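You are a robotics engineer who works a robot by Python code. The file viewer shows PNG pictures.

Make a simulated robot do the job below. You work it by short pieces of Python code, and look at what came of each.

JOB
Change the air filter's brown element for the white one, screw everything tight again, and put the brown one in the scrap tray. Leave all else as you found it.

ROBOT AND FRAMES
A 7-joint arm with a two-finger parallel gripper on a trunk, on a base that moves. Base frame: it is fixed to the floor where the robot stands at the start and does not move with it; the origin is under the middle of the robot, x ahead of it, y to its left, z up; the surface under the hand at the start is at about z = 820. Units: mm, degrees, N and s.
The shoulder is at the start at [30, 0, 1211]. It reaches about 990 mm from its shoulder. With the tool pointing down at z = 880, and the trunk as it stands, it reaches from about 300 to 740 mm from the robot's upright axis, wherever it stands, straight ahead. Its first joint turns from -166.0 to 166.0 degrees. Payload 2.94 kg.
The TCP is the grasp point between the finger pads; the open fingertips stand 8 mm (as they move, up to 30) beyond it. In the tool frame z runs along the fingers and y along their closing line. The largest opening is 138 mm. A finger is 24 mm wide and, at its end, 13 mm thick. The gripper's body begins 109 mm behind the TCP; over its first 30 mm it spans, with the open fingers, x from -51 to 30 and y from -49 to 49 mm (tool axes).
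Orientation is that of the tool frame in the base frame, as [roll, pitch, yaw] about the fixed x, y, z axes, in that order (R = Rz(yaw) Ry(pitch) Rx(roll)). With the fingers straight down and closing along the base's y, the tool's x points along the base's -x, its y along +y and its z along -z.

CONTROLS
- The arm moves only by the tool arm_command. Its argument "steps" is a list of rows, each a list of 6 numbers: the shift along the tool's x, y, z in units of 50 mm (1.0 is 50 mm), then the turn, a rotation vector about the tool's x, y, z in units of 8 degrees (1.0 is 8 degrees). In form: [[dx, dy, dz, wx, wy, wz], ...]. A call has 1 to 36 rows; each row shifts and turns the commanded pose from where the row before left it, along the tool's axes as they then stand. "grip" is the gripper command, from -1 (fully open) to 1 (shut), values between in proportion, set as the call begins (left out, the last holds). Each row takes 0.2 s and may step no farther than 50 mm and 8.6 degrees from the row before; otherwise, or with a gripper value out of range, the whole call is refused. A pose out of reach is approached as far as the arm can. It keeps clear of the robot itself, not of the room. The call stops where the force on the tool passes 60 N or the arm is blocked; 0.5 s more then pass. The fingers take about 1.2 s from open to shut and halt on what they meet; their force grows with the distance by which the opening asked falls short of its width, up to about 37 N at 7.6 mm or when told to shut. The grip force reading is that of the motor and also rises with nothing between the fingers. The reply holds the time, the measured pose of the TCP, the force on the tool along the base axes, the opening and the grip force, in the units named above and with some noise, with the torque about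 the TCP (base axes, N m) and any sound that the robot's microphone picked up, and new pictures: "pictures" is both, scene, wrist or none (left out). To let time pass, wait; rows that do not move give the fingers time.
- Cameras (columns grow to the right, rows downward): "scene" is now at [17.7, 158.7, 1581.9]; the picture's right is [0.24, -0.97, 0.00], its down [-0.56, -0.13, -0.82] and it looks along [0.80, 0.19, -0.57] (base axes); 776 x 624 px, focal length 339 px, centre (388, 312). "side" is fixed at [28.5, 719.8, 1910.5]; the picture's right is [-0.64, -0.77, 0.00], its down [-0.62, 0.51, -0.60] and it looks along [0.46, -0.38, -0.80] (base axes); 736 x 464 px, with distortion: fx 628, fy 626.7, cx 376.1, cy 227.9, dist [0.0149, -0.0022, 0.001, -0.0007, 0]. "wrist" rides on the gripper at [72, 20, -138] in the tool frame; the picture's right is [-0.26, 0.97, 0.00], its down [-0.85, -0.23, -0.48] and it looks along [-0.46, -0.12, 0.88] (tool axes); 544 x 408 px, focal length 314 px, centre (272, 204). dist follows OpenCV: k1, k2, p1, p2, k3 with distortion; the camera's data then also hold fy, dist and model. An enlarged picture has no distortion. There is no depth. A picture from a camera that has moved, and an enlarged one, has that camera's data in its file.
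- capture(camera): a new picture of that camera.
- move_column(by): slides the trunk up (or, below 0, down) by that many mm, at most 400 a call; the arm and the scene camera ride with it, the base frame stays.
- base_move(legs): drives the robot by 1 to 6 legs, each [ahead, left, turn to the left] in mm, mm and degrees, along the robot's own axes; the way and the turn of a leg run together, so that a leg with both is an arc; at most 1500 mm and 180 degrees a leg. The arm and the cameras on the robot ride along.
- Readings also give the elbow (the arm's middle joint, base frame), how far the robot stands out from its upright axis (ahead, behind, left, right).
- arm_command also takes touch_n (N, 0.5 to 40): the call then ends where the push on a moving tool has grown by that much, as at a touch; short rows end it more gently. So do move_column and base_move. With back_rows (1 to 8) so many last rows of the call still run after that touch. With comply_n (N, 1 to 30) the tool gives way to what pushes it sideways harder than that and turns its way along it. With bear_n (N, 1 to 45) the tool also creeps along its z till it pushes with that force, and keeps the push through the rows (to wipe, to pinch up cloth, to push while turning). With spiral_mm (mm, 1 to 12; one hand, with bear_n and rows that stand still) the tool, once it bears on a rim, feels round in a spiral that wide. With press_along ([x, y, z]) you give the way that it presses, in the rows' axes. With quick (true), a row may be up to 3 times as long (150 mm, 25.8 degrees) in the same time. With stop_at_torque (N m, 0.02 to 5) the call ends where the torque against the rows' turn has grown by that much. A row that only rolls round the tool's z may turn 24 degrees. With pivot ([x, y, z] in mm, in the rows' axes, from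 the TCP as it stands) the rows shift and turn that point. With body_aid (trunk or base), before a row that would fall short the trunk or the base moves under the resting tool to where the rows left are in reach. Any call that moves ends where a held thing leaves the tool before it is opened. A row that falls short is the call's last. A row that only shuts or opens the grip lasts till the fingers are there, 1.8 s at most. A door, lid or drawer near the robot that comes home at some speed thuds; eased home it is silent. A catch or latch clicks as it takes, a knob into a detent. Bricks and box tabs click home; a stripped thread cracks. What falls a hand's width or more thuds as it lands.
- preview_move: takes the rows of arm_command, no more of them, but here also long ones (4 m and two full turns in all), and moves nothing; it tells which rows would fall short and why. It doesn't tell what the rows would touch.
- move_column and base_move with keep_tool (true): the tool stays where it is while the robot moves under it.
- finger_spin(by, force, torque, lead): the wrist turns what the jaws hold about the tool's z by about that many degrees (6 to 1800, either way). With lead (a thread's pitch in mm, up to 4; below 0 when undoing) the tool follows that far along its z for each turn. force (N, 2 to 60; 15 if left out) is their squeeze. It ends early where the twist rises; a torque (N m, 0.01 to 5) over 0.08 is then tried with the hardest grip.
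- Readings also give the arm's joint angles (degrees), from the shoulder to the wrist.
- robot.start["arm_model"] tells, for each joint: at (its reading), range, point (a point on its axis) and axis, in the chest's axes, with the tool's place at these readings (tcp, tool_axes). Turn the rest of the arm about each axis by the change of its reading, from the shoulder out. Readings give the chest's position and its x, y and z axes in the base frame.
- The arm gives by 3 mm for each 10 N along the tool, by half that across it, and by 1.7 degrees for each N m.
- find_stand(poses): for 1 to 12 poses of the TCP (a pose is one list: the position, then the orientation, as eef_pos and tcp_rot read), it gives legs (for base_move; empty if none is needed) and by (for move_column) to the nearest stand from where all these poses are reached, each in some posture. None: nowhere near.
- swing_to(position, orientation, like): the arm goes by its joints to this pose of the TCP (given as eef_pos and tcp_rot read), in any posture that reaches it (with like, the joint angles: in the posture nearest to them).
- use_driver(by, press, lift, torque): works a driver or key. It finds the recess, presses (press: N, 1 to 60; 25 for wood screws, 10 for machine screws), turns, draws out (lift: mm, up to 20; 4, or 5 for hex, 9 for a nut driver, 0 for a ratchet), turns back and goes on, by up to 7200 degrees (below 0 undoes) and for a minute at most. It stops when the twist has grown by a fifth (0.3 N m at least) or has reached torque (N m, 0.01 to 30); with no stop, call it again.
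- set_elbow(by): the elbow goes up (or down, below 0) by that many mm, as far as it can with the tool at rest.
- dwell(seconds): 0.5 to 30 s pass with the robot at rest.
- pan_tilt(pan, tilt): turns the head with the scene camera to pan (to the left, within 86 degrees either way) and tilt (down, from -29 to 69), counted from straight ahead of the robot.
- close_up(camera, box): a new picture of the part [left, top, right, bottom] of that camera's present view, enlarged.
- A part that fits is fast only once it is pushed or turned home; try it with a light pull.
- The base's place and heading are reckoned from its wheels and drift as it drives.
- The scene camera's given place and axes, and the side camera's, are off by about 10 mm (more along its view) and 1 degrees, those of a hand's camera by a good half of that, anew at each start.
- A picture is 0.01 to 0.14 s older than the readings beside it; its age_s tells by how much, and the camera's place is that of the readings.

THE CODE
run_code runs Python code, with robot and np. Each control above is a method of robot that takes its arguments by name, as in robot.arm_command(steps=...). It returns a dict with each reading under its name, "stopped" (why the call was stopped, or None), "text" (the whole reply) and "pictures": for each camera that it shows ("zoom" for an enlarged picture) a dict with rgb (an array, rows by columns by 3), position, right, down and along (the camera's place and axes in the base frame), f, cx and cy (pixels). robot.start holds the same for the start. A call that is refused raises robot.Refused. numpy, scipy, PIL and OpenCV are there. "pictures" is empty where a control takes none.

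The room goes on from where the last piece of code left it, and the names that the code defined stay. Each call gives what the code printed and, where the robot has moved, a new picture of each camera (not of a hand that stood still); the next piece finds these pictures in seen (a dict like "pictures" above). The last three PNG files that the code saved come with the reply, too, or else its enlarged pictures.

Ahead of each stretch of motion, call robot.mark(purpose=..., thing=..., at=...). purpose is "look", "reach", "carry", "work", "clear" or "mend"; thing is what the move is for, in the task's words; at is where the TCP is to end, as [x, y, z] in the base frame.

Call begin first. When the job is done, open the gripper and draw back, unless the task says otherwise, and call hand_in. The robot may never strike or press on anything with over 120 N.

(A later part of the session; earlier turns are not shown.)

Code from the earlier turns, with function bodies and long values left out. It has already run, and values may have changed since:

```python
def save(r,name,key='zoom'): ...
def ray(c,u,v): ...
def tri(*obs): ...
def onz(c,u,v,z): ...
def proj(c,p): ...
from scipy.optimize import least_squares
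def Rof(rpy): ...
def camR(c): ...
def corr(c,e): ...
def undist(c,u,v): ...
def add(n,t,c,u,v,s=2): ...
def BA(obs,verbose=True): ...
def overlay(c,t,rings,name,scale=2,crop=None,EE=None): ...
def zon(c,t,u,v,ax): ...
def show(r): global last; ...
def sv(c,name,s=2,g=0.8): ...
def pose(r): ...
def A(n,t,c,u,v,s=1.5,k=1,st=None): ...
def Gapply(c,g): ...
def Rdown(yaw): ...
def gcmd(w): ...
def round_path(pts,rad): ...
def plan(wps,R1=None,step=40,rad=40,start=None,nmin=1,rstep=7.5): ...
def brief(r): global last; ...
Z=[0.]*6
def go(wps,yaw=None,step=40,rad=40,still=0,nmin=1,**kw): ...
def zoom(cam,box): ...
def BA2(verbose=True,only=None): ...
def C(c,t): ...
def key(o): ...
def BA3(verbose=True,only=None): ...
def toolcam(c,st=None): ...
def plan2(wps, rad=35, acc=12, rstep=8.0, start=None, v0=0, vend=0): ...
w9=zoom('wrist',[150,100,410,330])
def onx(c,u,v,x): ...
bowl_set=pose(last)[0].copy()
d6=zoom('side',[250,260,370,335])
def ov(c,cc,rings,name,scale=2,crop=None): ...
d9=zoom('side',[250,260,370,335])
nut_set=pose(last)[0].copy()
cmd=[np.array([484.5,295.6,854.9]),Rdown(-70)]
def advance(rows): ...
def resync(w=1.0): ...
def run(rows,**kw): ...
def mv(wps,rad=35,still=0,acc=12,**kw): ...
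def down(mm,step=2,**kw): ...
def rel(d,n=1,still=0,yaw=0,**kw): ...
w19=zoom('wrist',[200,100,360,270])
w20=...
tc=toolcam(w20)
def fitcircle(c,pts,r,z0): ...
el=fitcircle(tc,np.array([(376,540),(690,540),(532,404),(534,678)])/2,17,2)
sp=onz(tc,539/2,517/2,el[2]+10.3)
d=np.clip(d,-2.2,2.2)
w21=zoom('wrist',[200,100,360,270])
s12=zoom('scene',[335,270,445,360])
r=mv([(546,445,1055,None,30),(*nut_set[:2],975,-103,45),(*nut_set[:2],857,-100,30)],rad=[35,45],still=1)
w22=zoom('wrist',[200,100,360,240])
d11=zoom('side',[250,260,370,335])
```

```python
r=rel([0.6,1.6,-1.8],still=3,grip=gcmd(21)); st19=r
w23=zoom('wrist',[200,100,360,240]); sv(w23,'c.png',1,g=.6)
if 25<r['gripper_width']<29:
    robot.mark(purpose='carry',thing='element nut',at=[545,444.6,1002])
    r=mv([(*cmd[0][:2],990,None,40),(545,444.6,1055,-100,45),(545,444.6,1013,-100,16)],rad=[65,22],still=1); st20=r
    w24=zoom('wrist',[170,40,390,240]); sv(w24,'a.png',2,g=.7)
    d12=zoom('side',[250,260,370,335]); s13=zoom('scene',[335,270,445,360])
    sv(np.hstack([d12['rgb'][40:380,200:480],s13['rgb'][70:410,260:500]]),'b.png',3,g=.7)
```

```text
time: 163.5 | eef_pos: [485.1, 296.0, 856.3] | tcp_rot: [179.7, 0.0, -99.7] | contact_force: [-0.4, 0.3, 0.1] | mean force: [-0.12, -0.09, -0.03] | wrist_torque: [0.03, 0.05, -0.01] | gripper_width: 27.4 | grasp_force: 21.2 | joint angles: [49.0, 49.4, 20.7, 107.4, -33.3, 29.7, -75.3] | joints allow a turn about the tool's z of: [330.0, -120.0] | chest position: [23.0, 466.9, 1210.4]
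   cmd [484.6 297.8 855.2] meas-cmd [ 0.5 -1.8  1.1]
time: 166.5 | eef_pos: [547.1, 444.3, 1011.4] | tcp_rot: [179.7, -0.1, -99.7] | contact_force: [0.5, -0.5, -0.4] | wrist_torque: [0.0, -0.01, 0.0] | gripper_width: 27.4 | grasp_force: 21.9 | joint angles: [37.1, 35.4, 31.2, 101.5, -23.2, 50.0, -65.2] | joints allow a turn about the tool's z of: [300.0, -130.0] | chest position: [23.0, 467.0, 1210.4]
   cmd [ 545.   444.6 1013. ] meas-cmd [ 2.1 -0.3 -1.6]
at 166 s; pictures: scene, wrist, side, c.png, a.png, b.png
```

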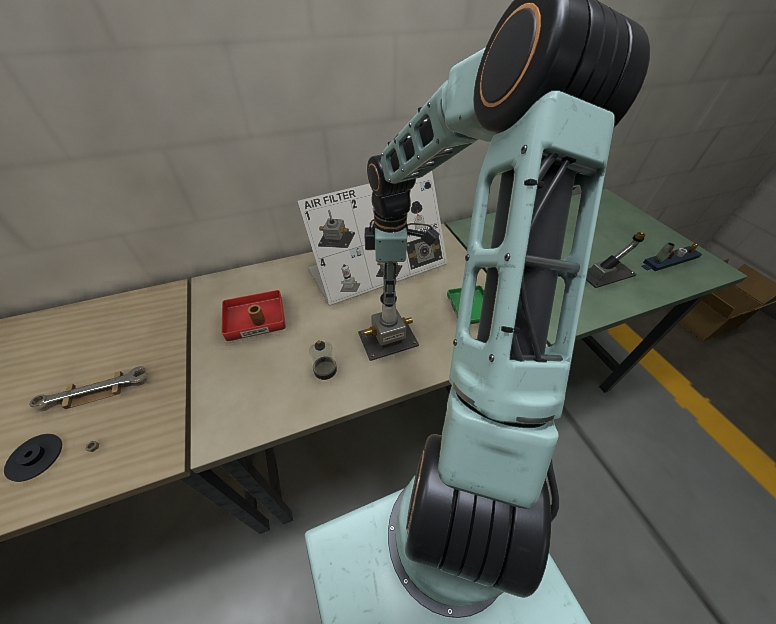

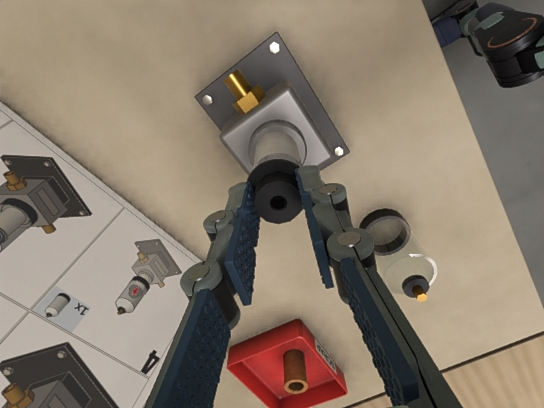

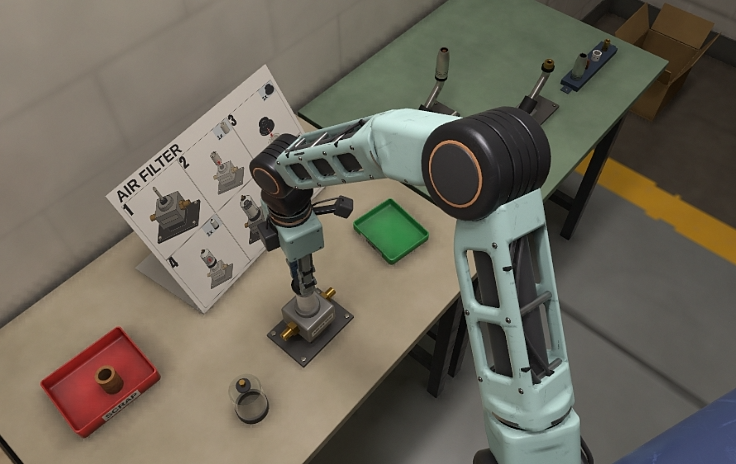

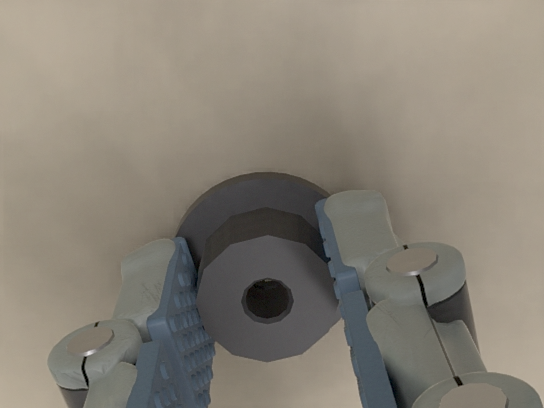

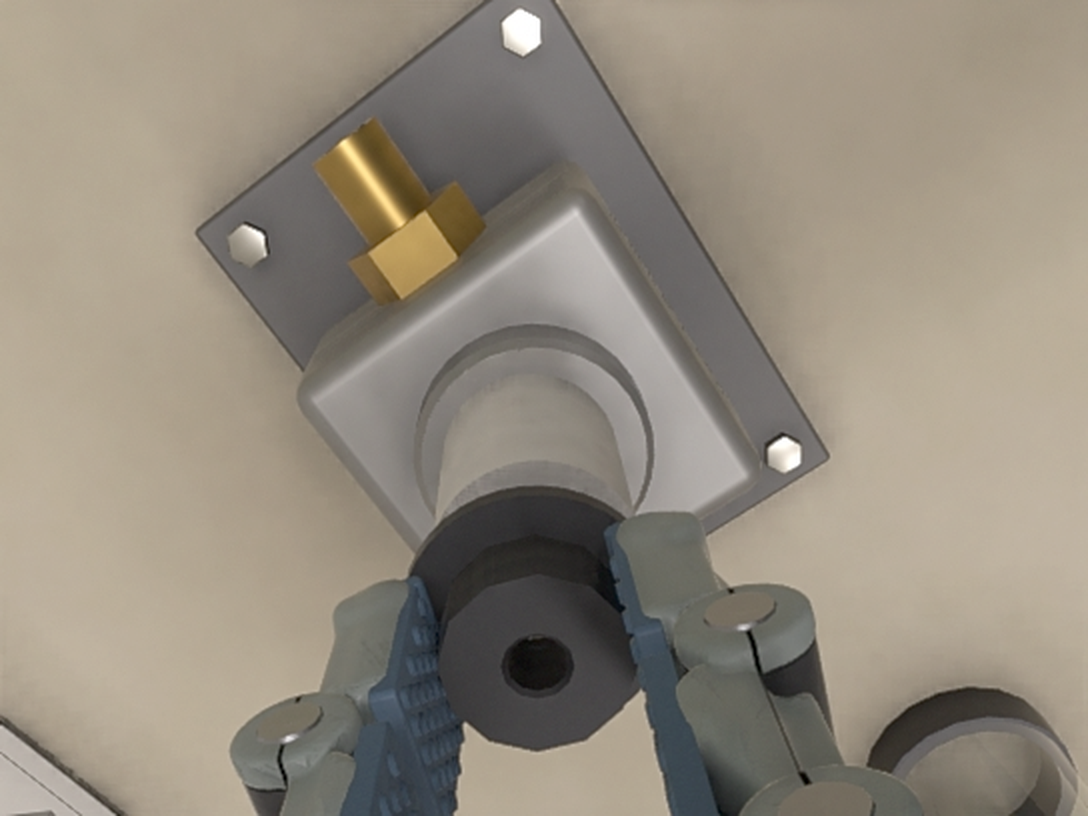

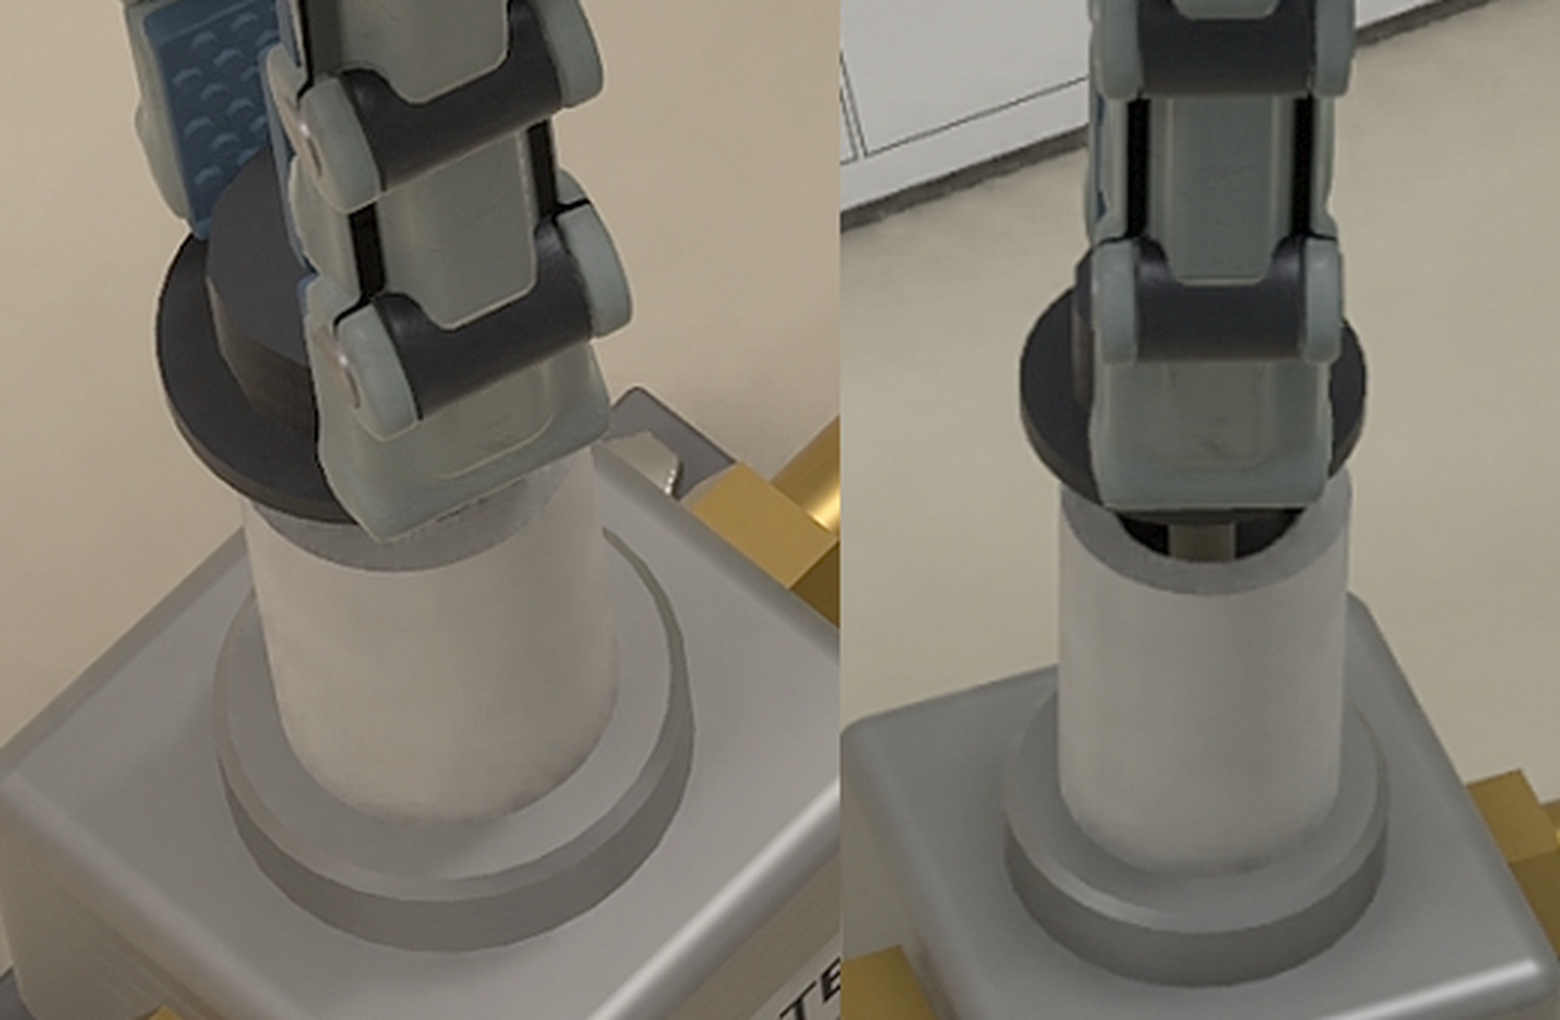

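```python
r=rel([-0.8,-0.9,-2.5],n=1)
s14=zoom('scene',[335,270,445,360])
e=pose(r)[0][:2]-[545.4,443.4]; print('err',e)
if np.linalg.norm(e)<1.6:
    r=down(14,1.5,touch_n=3)
st21=r
w25=zoom('wrist',[200,100,360,240]); sv(w25,'a.png',2,g=.6)
s15=zoom('scene',[335,270,445,360])
sv(np.hstack([s14['rgb'][70:410,260:500],s15['rgb'][70:410,260:500]]),'b.png',3,g=.7)
```

```text
time: 167.1 | eef_pos: [545.2, 442.8, 1009.8] | tcp_rot: [179.7, -0.1, -99.7] | contact_force: [-0.6, -0.7, -0.8] | wrist_torque: [0.0, 0.0, 0.0] | gripper_width: 27.4 | grasp_force: 22.0 | joint angles: [37.2, 35.5, 31.1, 101.8, -23.3, 49.6, -65.2] | joints allow a turn about the tool's z of: [300.0, -130.0] | chest position: [22.9, 467.0, 1210.4]
   cmd [ 544.2  443.7 1010.5] meas-cmd [ 1.  -0.9 -0.7]
err [-0.2 -0.6]
time: 168.3 | eef_pos: [544.7, 443.5, 1007.9] | tcp_rot: [179.7, -0.1, -99.8] | contact_force: [0.2, -0.1, -0.1] | wrist_torque: [-0.04, -0.01, -0.01] | gripper_width: 27.4 | grasp_force: 21.9 | joint angles: [37.1, 35.5, 31.0, 101.9, -23.3, 49.5, -65.2] | joints allow a turn about the tool's z of: [300.0, -130.0] | chest position: [23.0, 466.9, 1210.3] | stopped in row 3: the force on the tool changed by as much as was asked; the commanded pose now lies on the row's line, as far along as the tool got
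   cmd [ 544.7  443.5 1007.9] meas-cmd [0. 0. 0.]
at 168 s; pictures: scene, wrist, side, a.png, b.png
```

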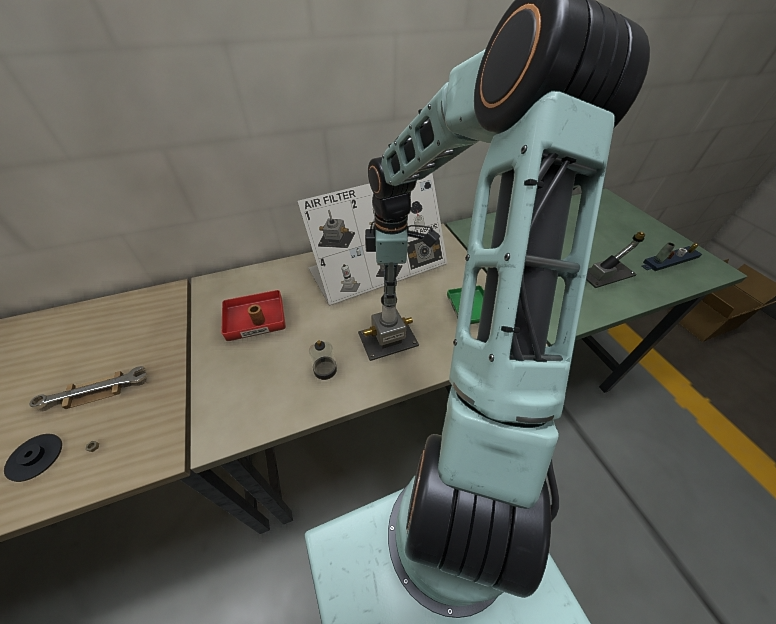

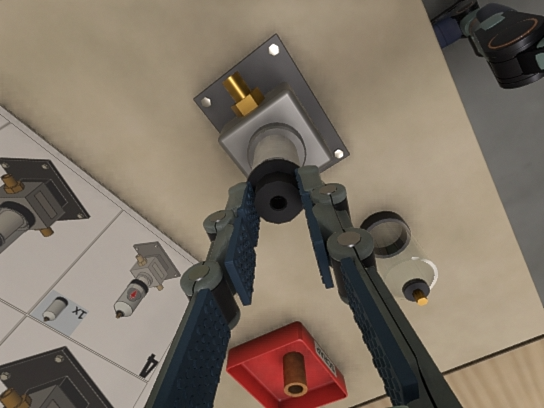

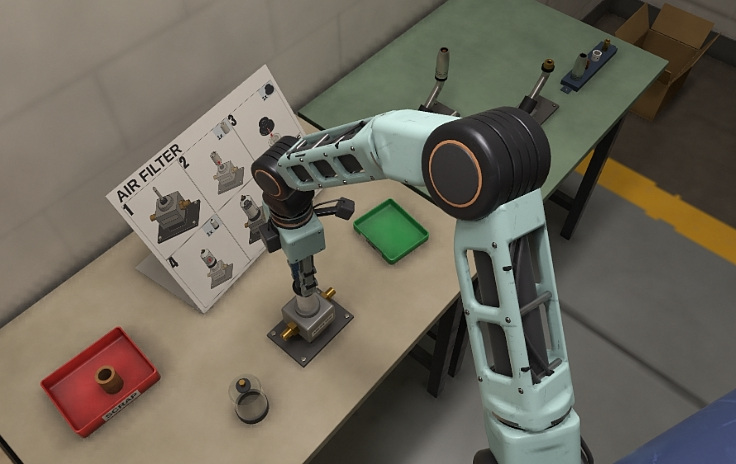

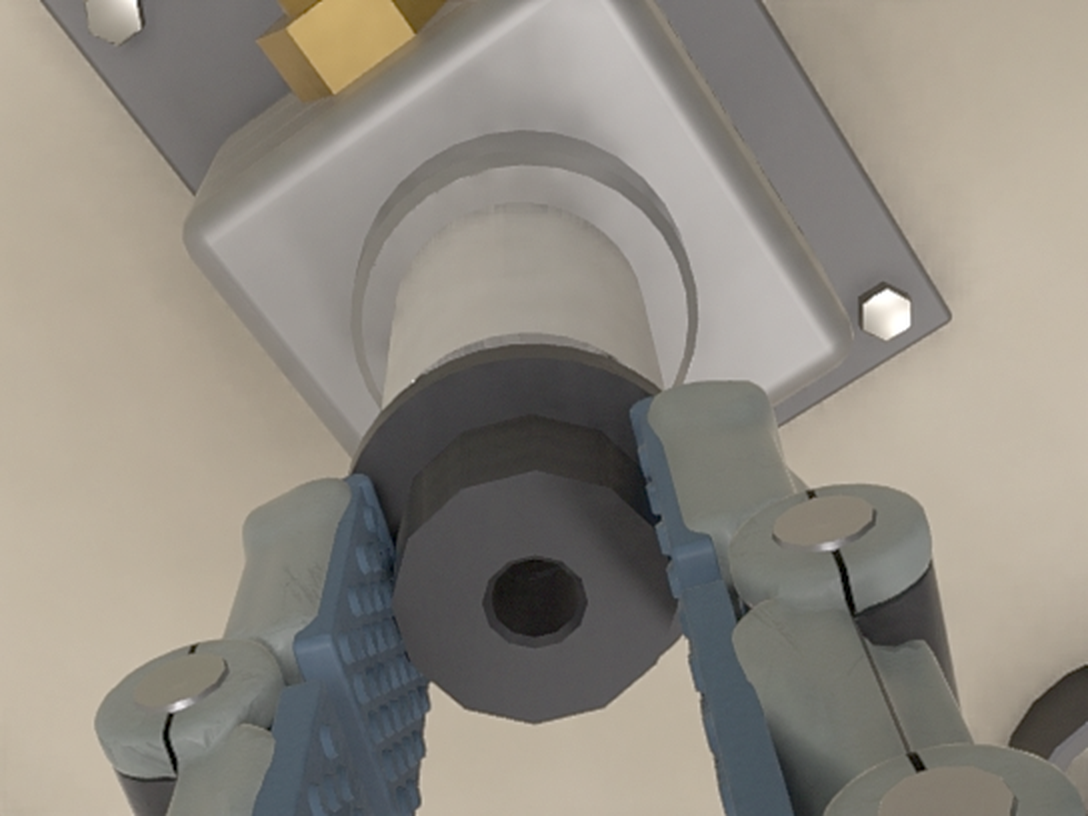

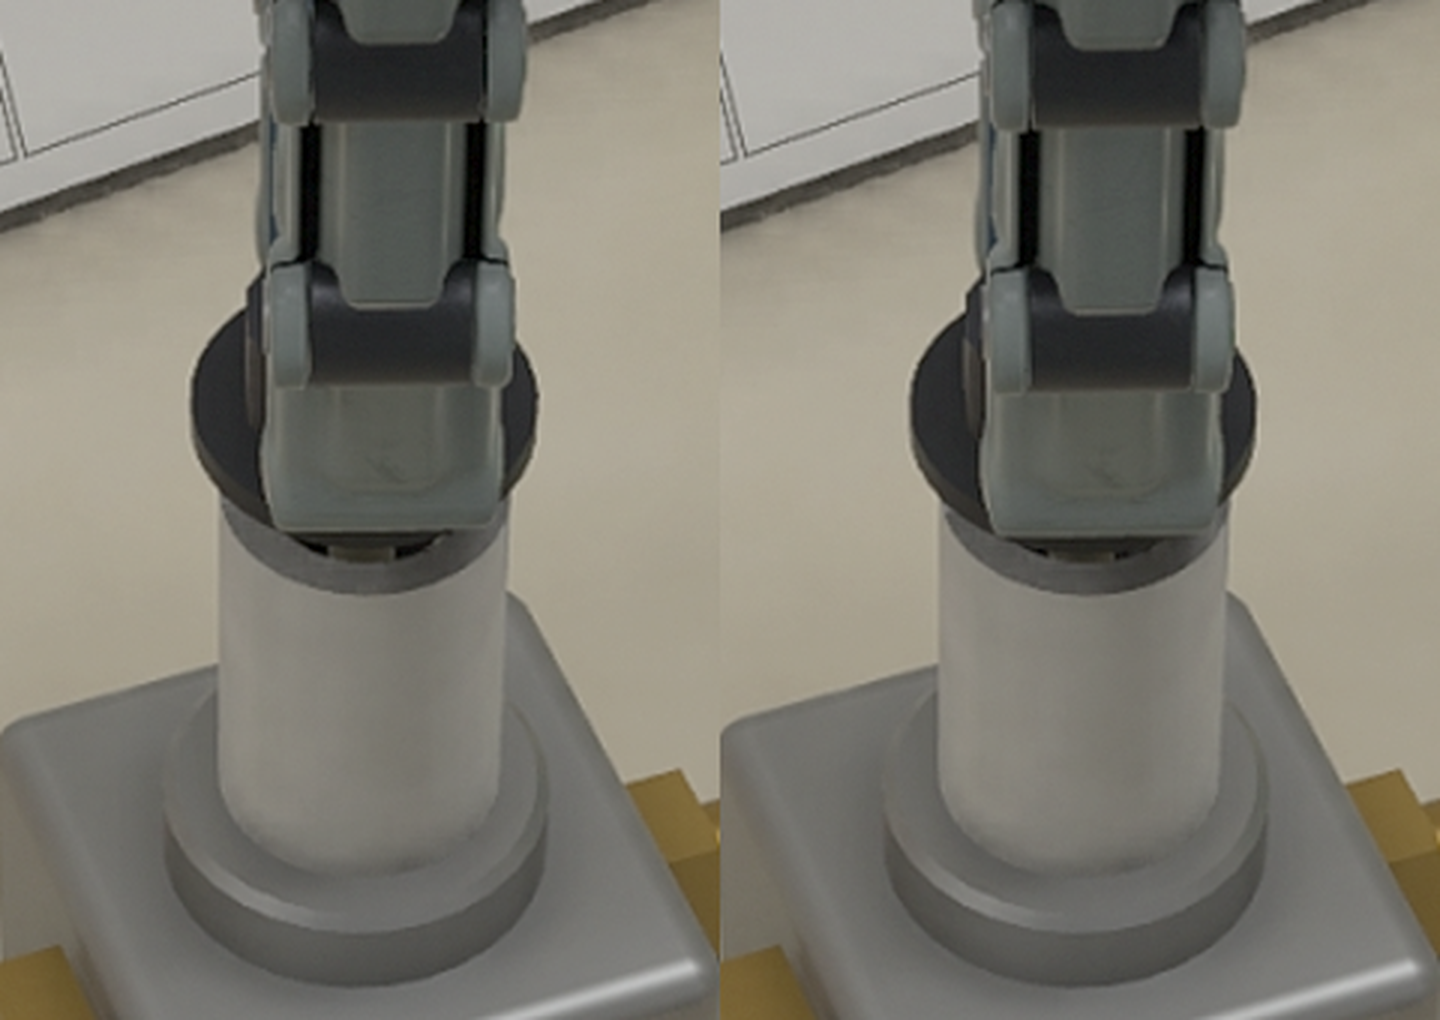

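```python
robot.mark(purpose='work',thing='element nut',at=[544.7,443.8,996])
r=run([Z]*5,bear_n=5); st22=r
w26=zoom('wrist',[200,100,360,240]); sv(w26,'a.png',2,g=.6)
s16=zoom('scene',[335,270,445,360]); d13=zoom('side',[250,260,370,335])
sv(np.hstack([d13['rgb'][40:380,200:480],s16['rgb'][70:410,260:500]]),'b.png',3,g=.7)
```

```text
time: 169.4 | eef_pos: [543.8, 443.8, 1003.4] | tcp_rot: [179.6, -0.1, -99.8] | contact_force: [-2.6, -0.6, 5.4] | mean force: [-0.87, -0.14, 1.29] | wrist_torque: [0.02, 0.08, -0.01] | gripper_width: 27.4 | grasp_force: 21.7 | joint angles: [36.9, 36.1, 30.7, 101.9, -23.6, 49.0, -65.0] | joints allow a turn about the tool's z of: [300.0, -130.0] | chest position: [22.0, 467.5, 1210.0]
   cmd [ 543.8  443.8 1003.4] meas-cmd [0. 0. 0.]
at 169 s; pictures: scene, wrist, side, a.png, b.png
```

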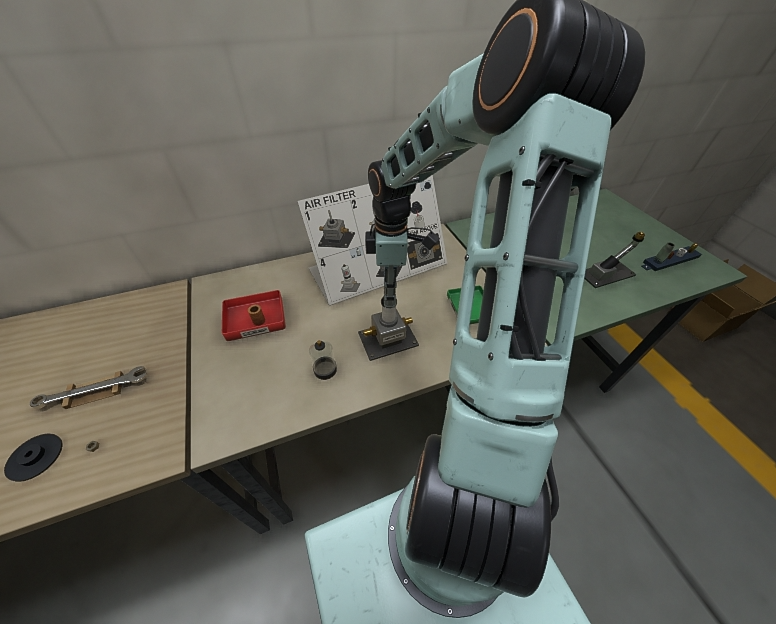

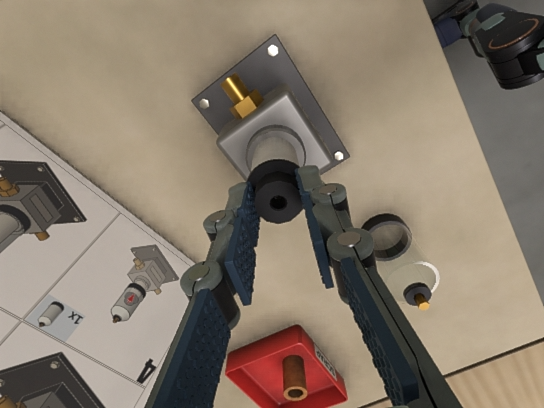

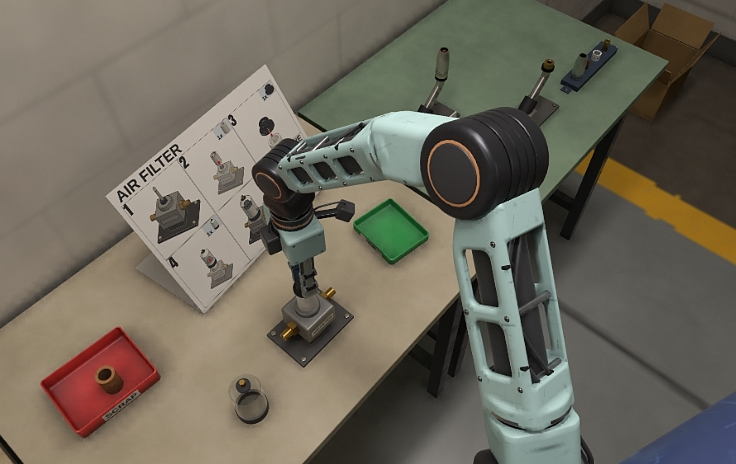

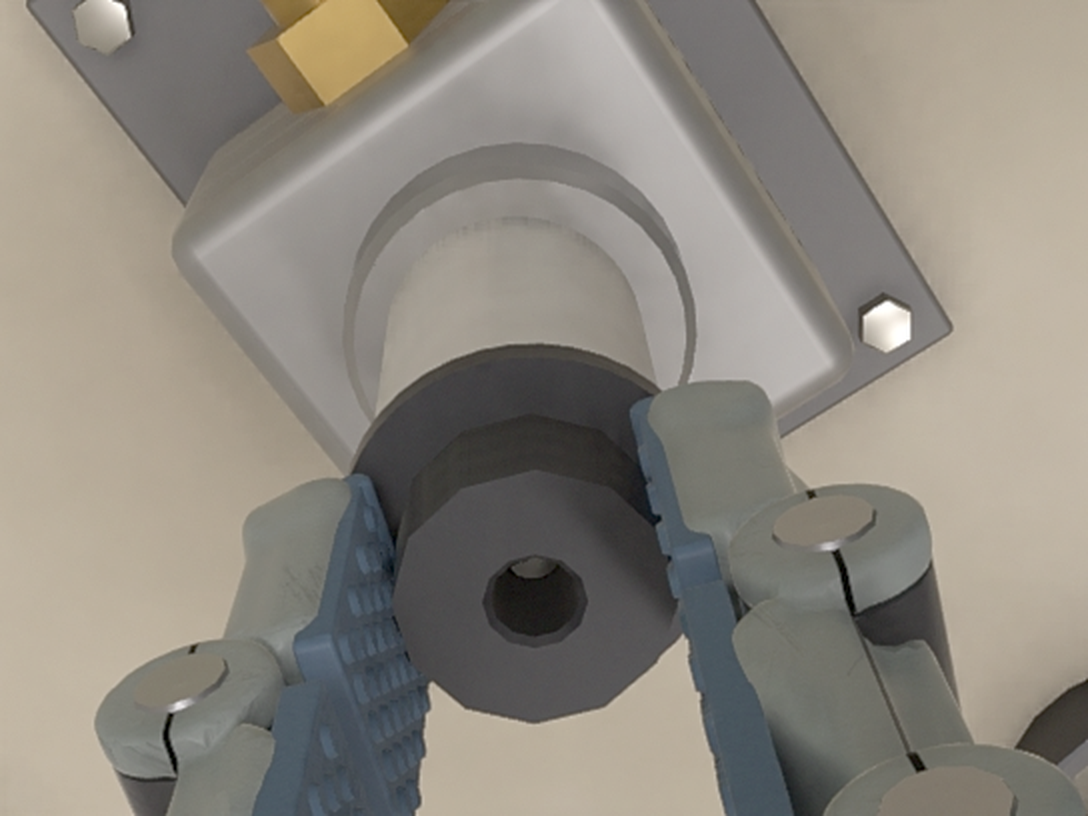

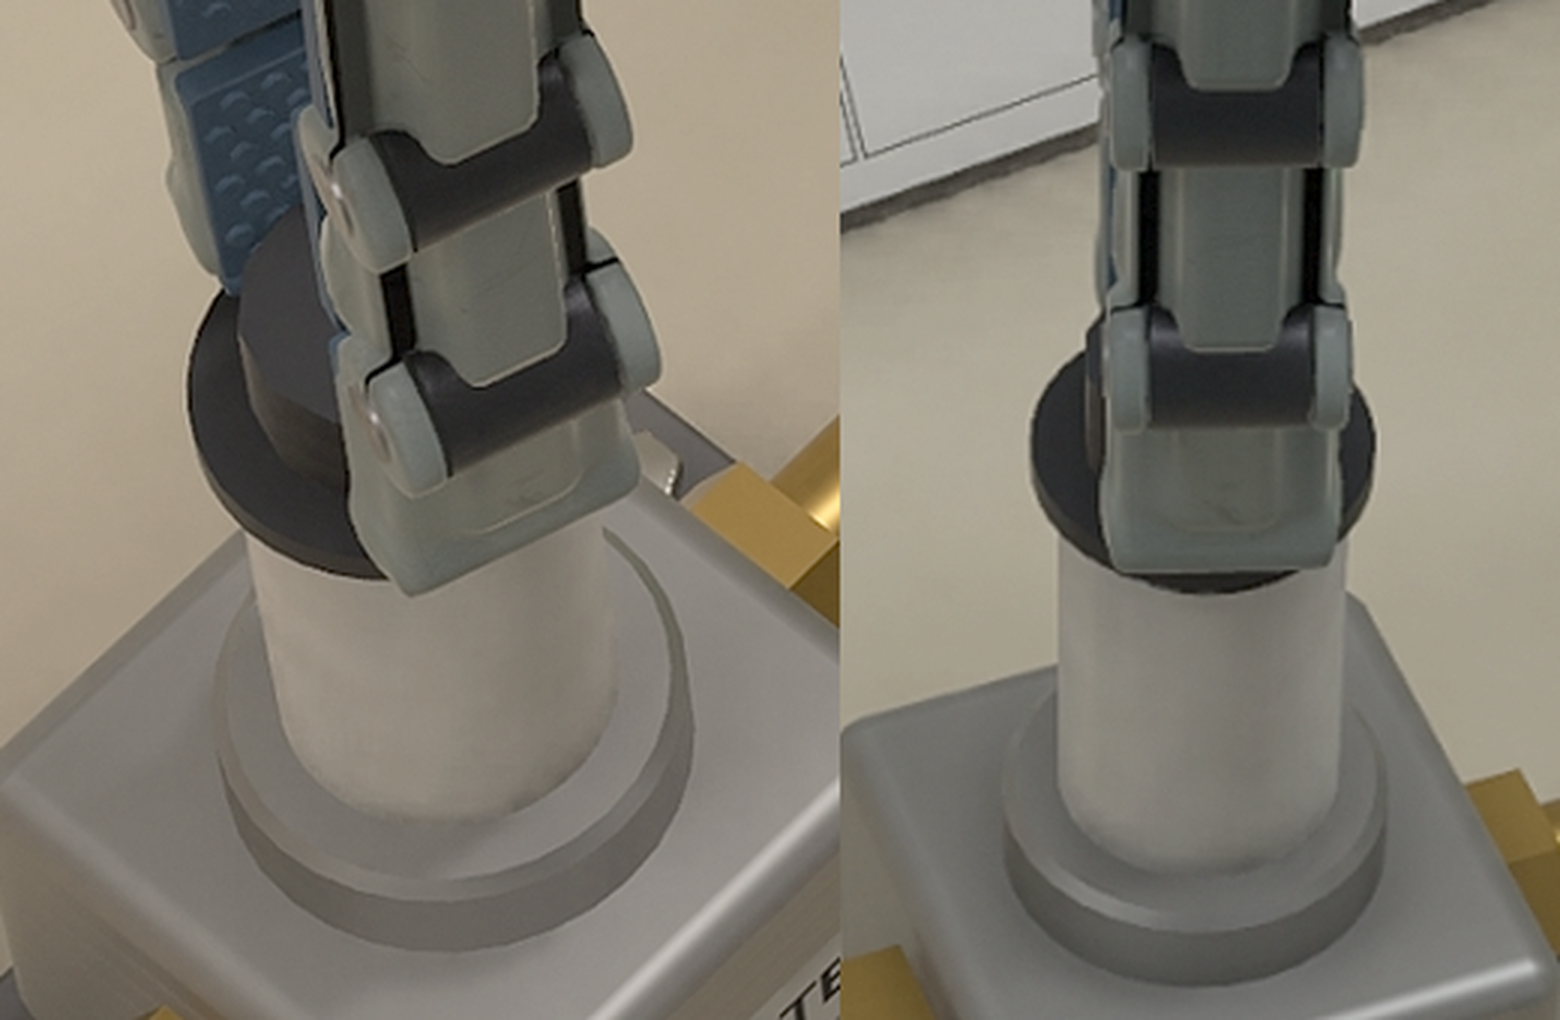

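```python
r=brief(robot.finger_spin(by=1800,force=18,torque=0.12,lead=1.5)); st23=r; resync()
w27=zoom('wrist',[200,100,360,240]); sv(w27,'a.png',2,g=.6)
s17=zoom('scene',[335,270,445,360]); d14=zoom('side',[250,260,370,335])
sv(np.hstack([d14['rgb'][40:380,200:480],d6['rgb'][40:380,200:480],s17['rgb'][70:410,260:500]]),'b.png',2,g=.7)
```

```text
time: 223.4 | eef_pos: [543.5, 444.3, 996.7] | tcp_rot: [-179.5, -0.6, 138.5] | contact_force: [0.2, -0.6, 0.1] | mean force: [0.06, 0.0, 0.14] | wrist_torque: [0.0, -0.01, 0.0] | gripper_width: 41.3 | grasp_force: 0.0 | joint angles: [5.4, 33.6, -10.7, 101.8, 8.3, 46.2, 31.7] | chest position: [22.1, 468.0, 1209.3] | fingers rolled: 1440.0 | strokes: 10 | stopped: the twist at the wrist rose to the torque asked for
at 223 s; pictures: scene, wrist, side, a.png, b.png
```

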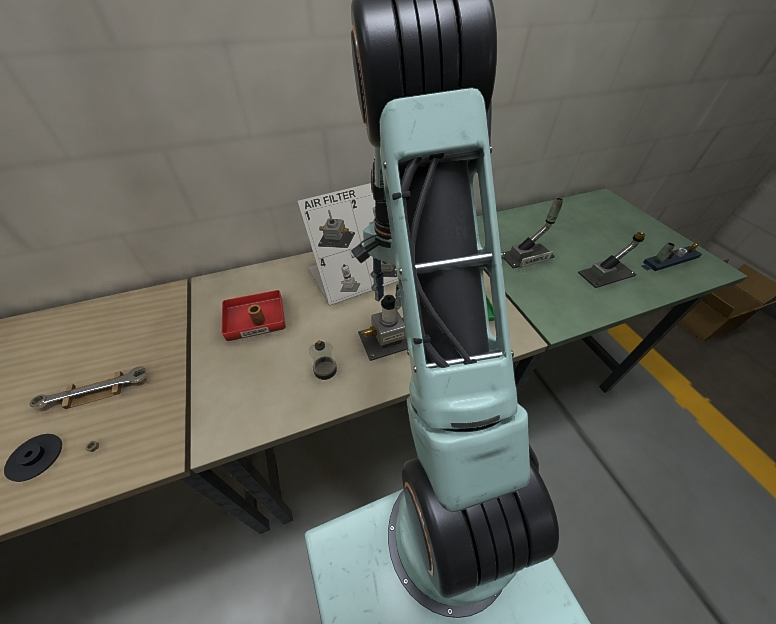

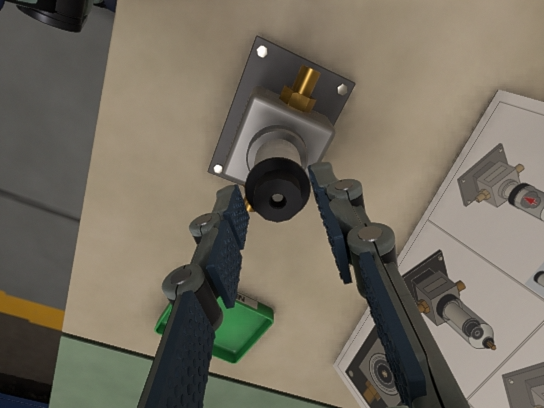

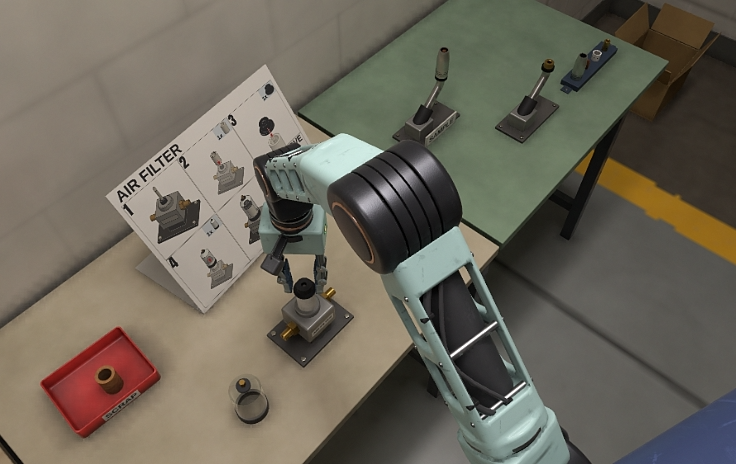

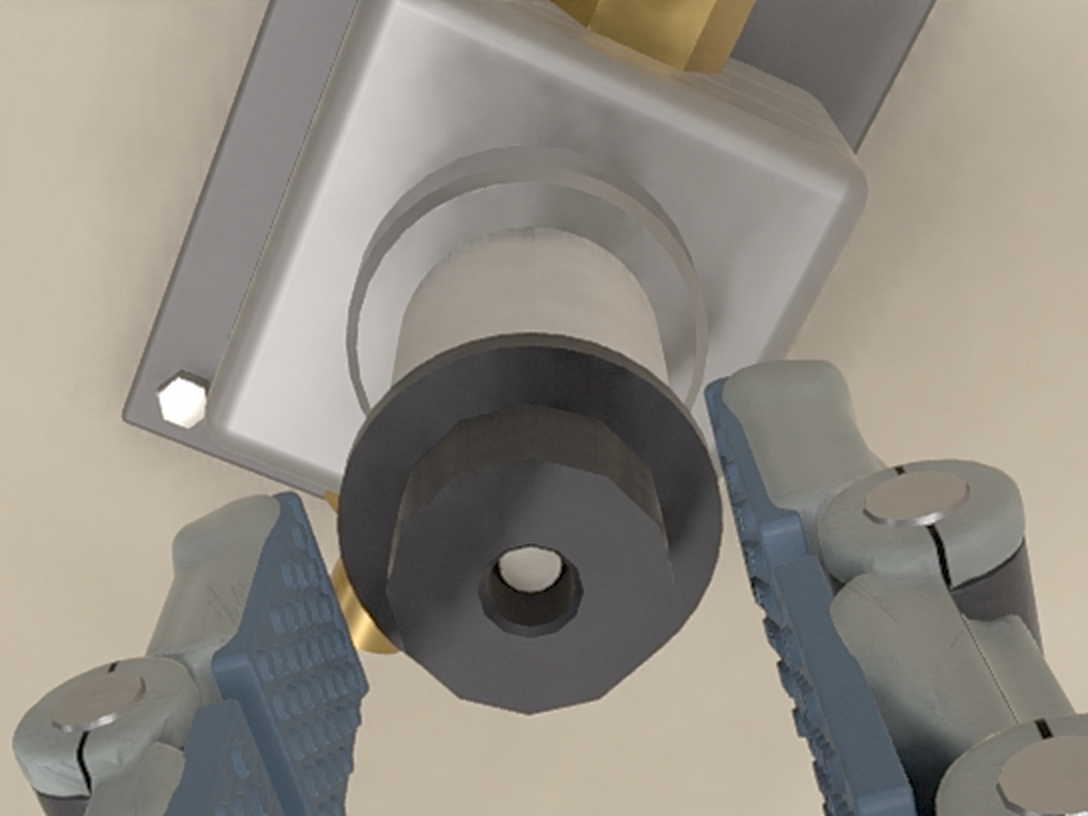

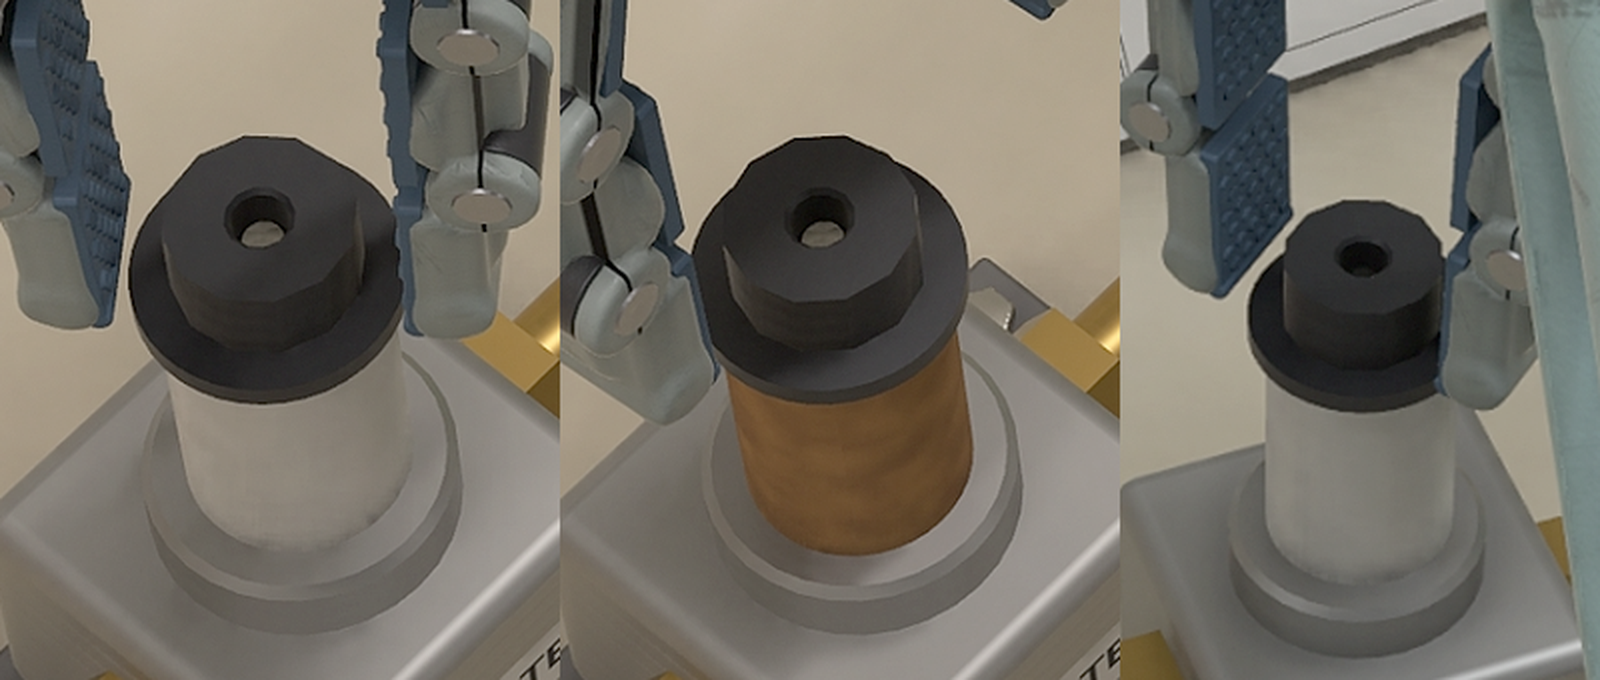

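```python
r=brief(robot.arm_command(steps=[[0.6/50,0,0,0,0,1/8],Z,Z,[0,0,0,0,0,1.5/8]],grip=1))
r=brief(robot.arm_command(steps=[[0,0,0,0,0,1.5/8]]*3,stop_at_torque=0.2))
st24=r
```

```text
time: 224.5 | eef_pos: [545.0, 444.4, 997.5] | tcp_rot: [-179.5, -0.6, 136.5] | contact_force: [0.9, -2.0, 0.8] | wrist_torque: [-0.03, 0.02, 0.18] | gripper_width: 27.4 | grasp_force: 36.2 | joint angles: [5.0, 33.6, -11.1, 101.8, 8.7, 46.2, 33.5] | joints allow a turn about the tool's z of: [180.0, -260.0] | chest position: [22.1, 467.8, 1209.2]
time: 225.3 | eef_pos: [545.0, 444.4, 997.5] | tcp_rot: [-179.6, -0.7, 132.2] | contact_force: [1.0, -0.1, 0.0] | wrist_torque: [0.01, 0.04, 0.27] | gripper_width: 27.4 | grasp_force: 36.4 | joint angles: [4.3, 33.7, -12.1, 101.9, 9.5, 46.2, 37.0] | joints allow a turn about the tool's z of: [170.0, -260.0] | chest position: [22.1, 468.0, 1209.3]
at 225 s; pictures: scene, wrist, side
```

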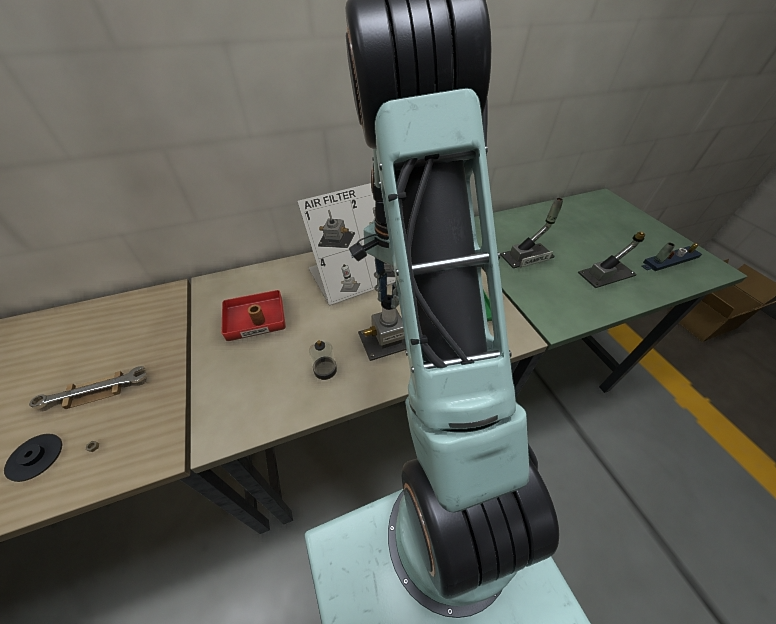

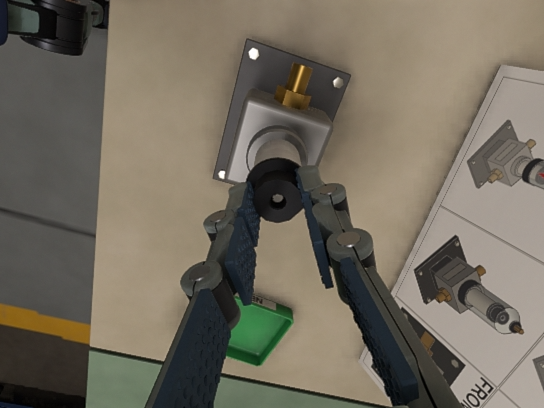

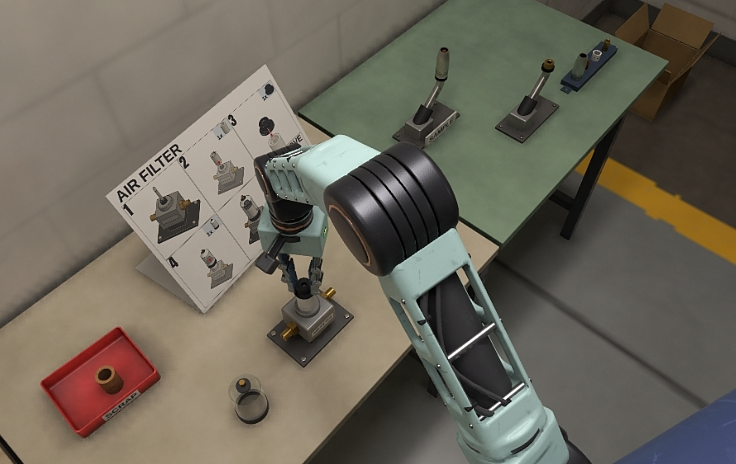

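```python
cmd[0]=pose(last)[0].copy(); cmd[1]=Rof([-179.7,-0.55,131.9])
robot.mark(purpose='clear',thing='element nut',at=[545,444.4,1040])
r=run([Z],grip=gcmd(78))
robot.mark(purpose='reach',thing='air filter bowl',at=[*bowl_set[:2],896])
r=mv([(545,444.4,1055,None,30),(*bowl_set[:2],1040,-172,45),(*bowl_set[:2],896,-165,30)],rad=[28,45],still=1); st25=r
w28=zoom('wrist',[150,100,410,330]); sv(np.hstack([w28['rgb'],w9['rgb']]),'a.png',1,g=.8)
sv(zoom('side',[250,260,370,335]),'b.png',1)
```

```text
time: 226.2 | eef_pos: [545.0, 444.4, 997.5] | tcp_rot: [-179.6, -0.6, 131.7] | contact_force: [0.3, 0.0, -0.5] | mean force: [0.02, 0.23, 0.11] | wrist_torque: [0.01, -0.02, -0.03] | gripper_width: 77.0 | grasp_force: 0.2 | joint angles: [4.2, 33.7, -12.3, 101.9, 9.7, 46.2, 37.4] | joints allow a turn about the tool's z of: [170.0, -260.0] | chest position: [22.1, 468.0, 1209.3]
   cmd [545.  444.4 997.5] meas-cmd [0. 0. 0.]
time: 230.0 | eef_pos: [477.9, 620.6, 894.9] | tcp_rot: [-179.8, -0.5, -165.6] | contact_force: [-0.6, -0.3, -0.4] | wrist_torque: [-0.01, 0.03, 0.0] | gripper_width: 77.0 | grasp_force: 0.0 | joint angles: [-6.9, 40.5, 2.4, 111.8, -3.4, 28.3, 7.6] | joints allow a turn about the tool's z of: [220.0, -230.0] | chest position: [22.1, 468.0, 1209.3]
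   cmd [479.8 619.2 896. ] meas-cmd [-1.9  1.4 -1.1]
at 230 s; pictures: scene, wrist, side, a.png, b.png
```

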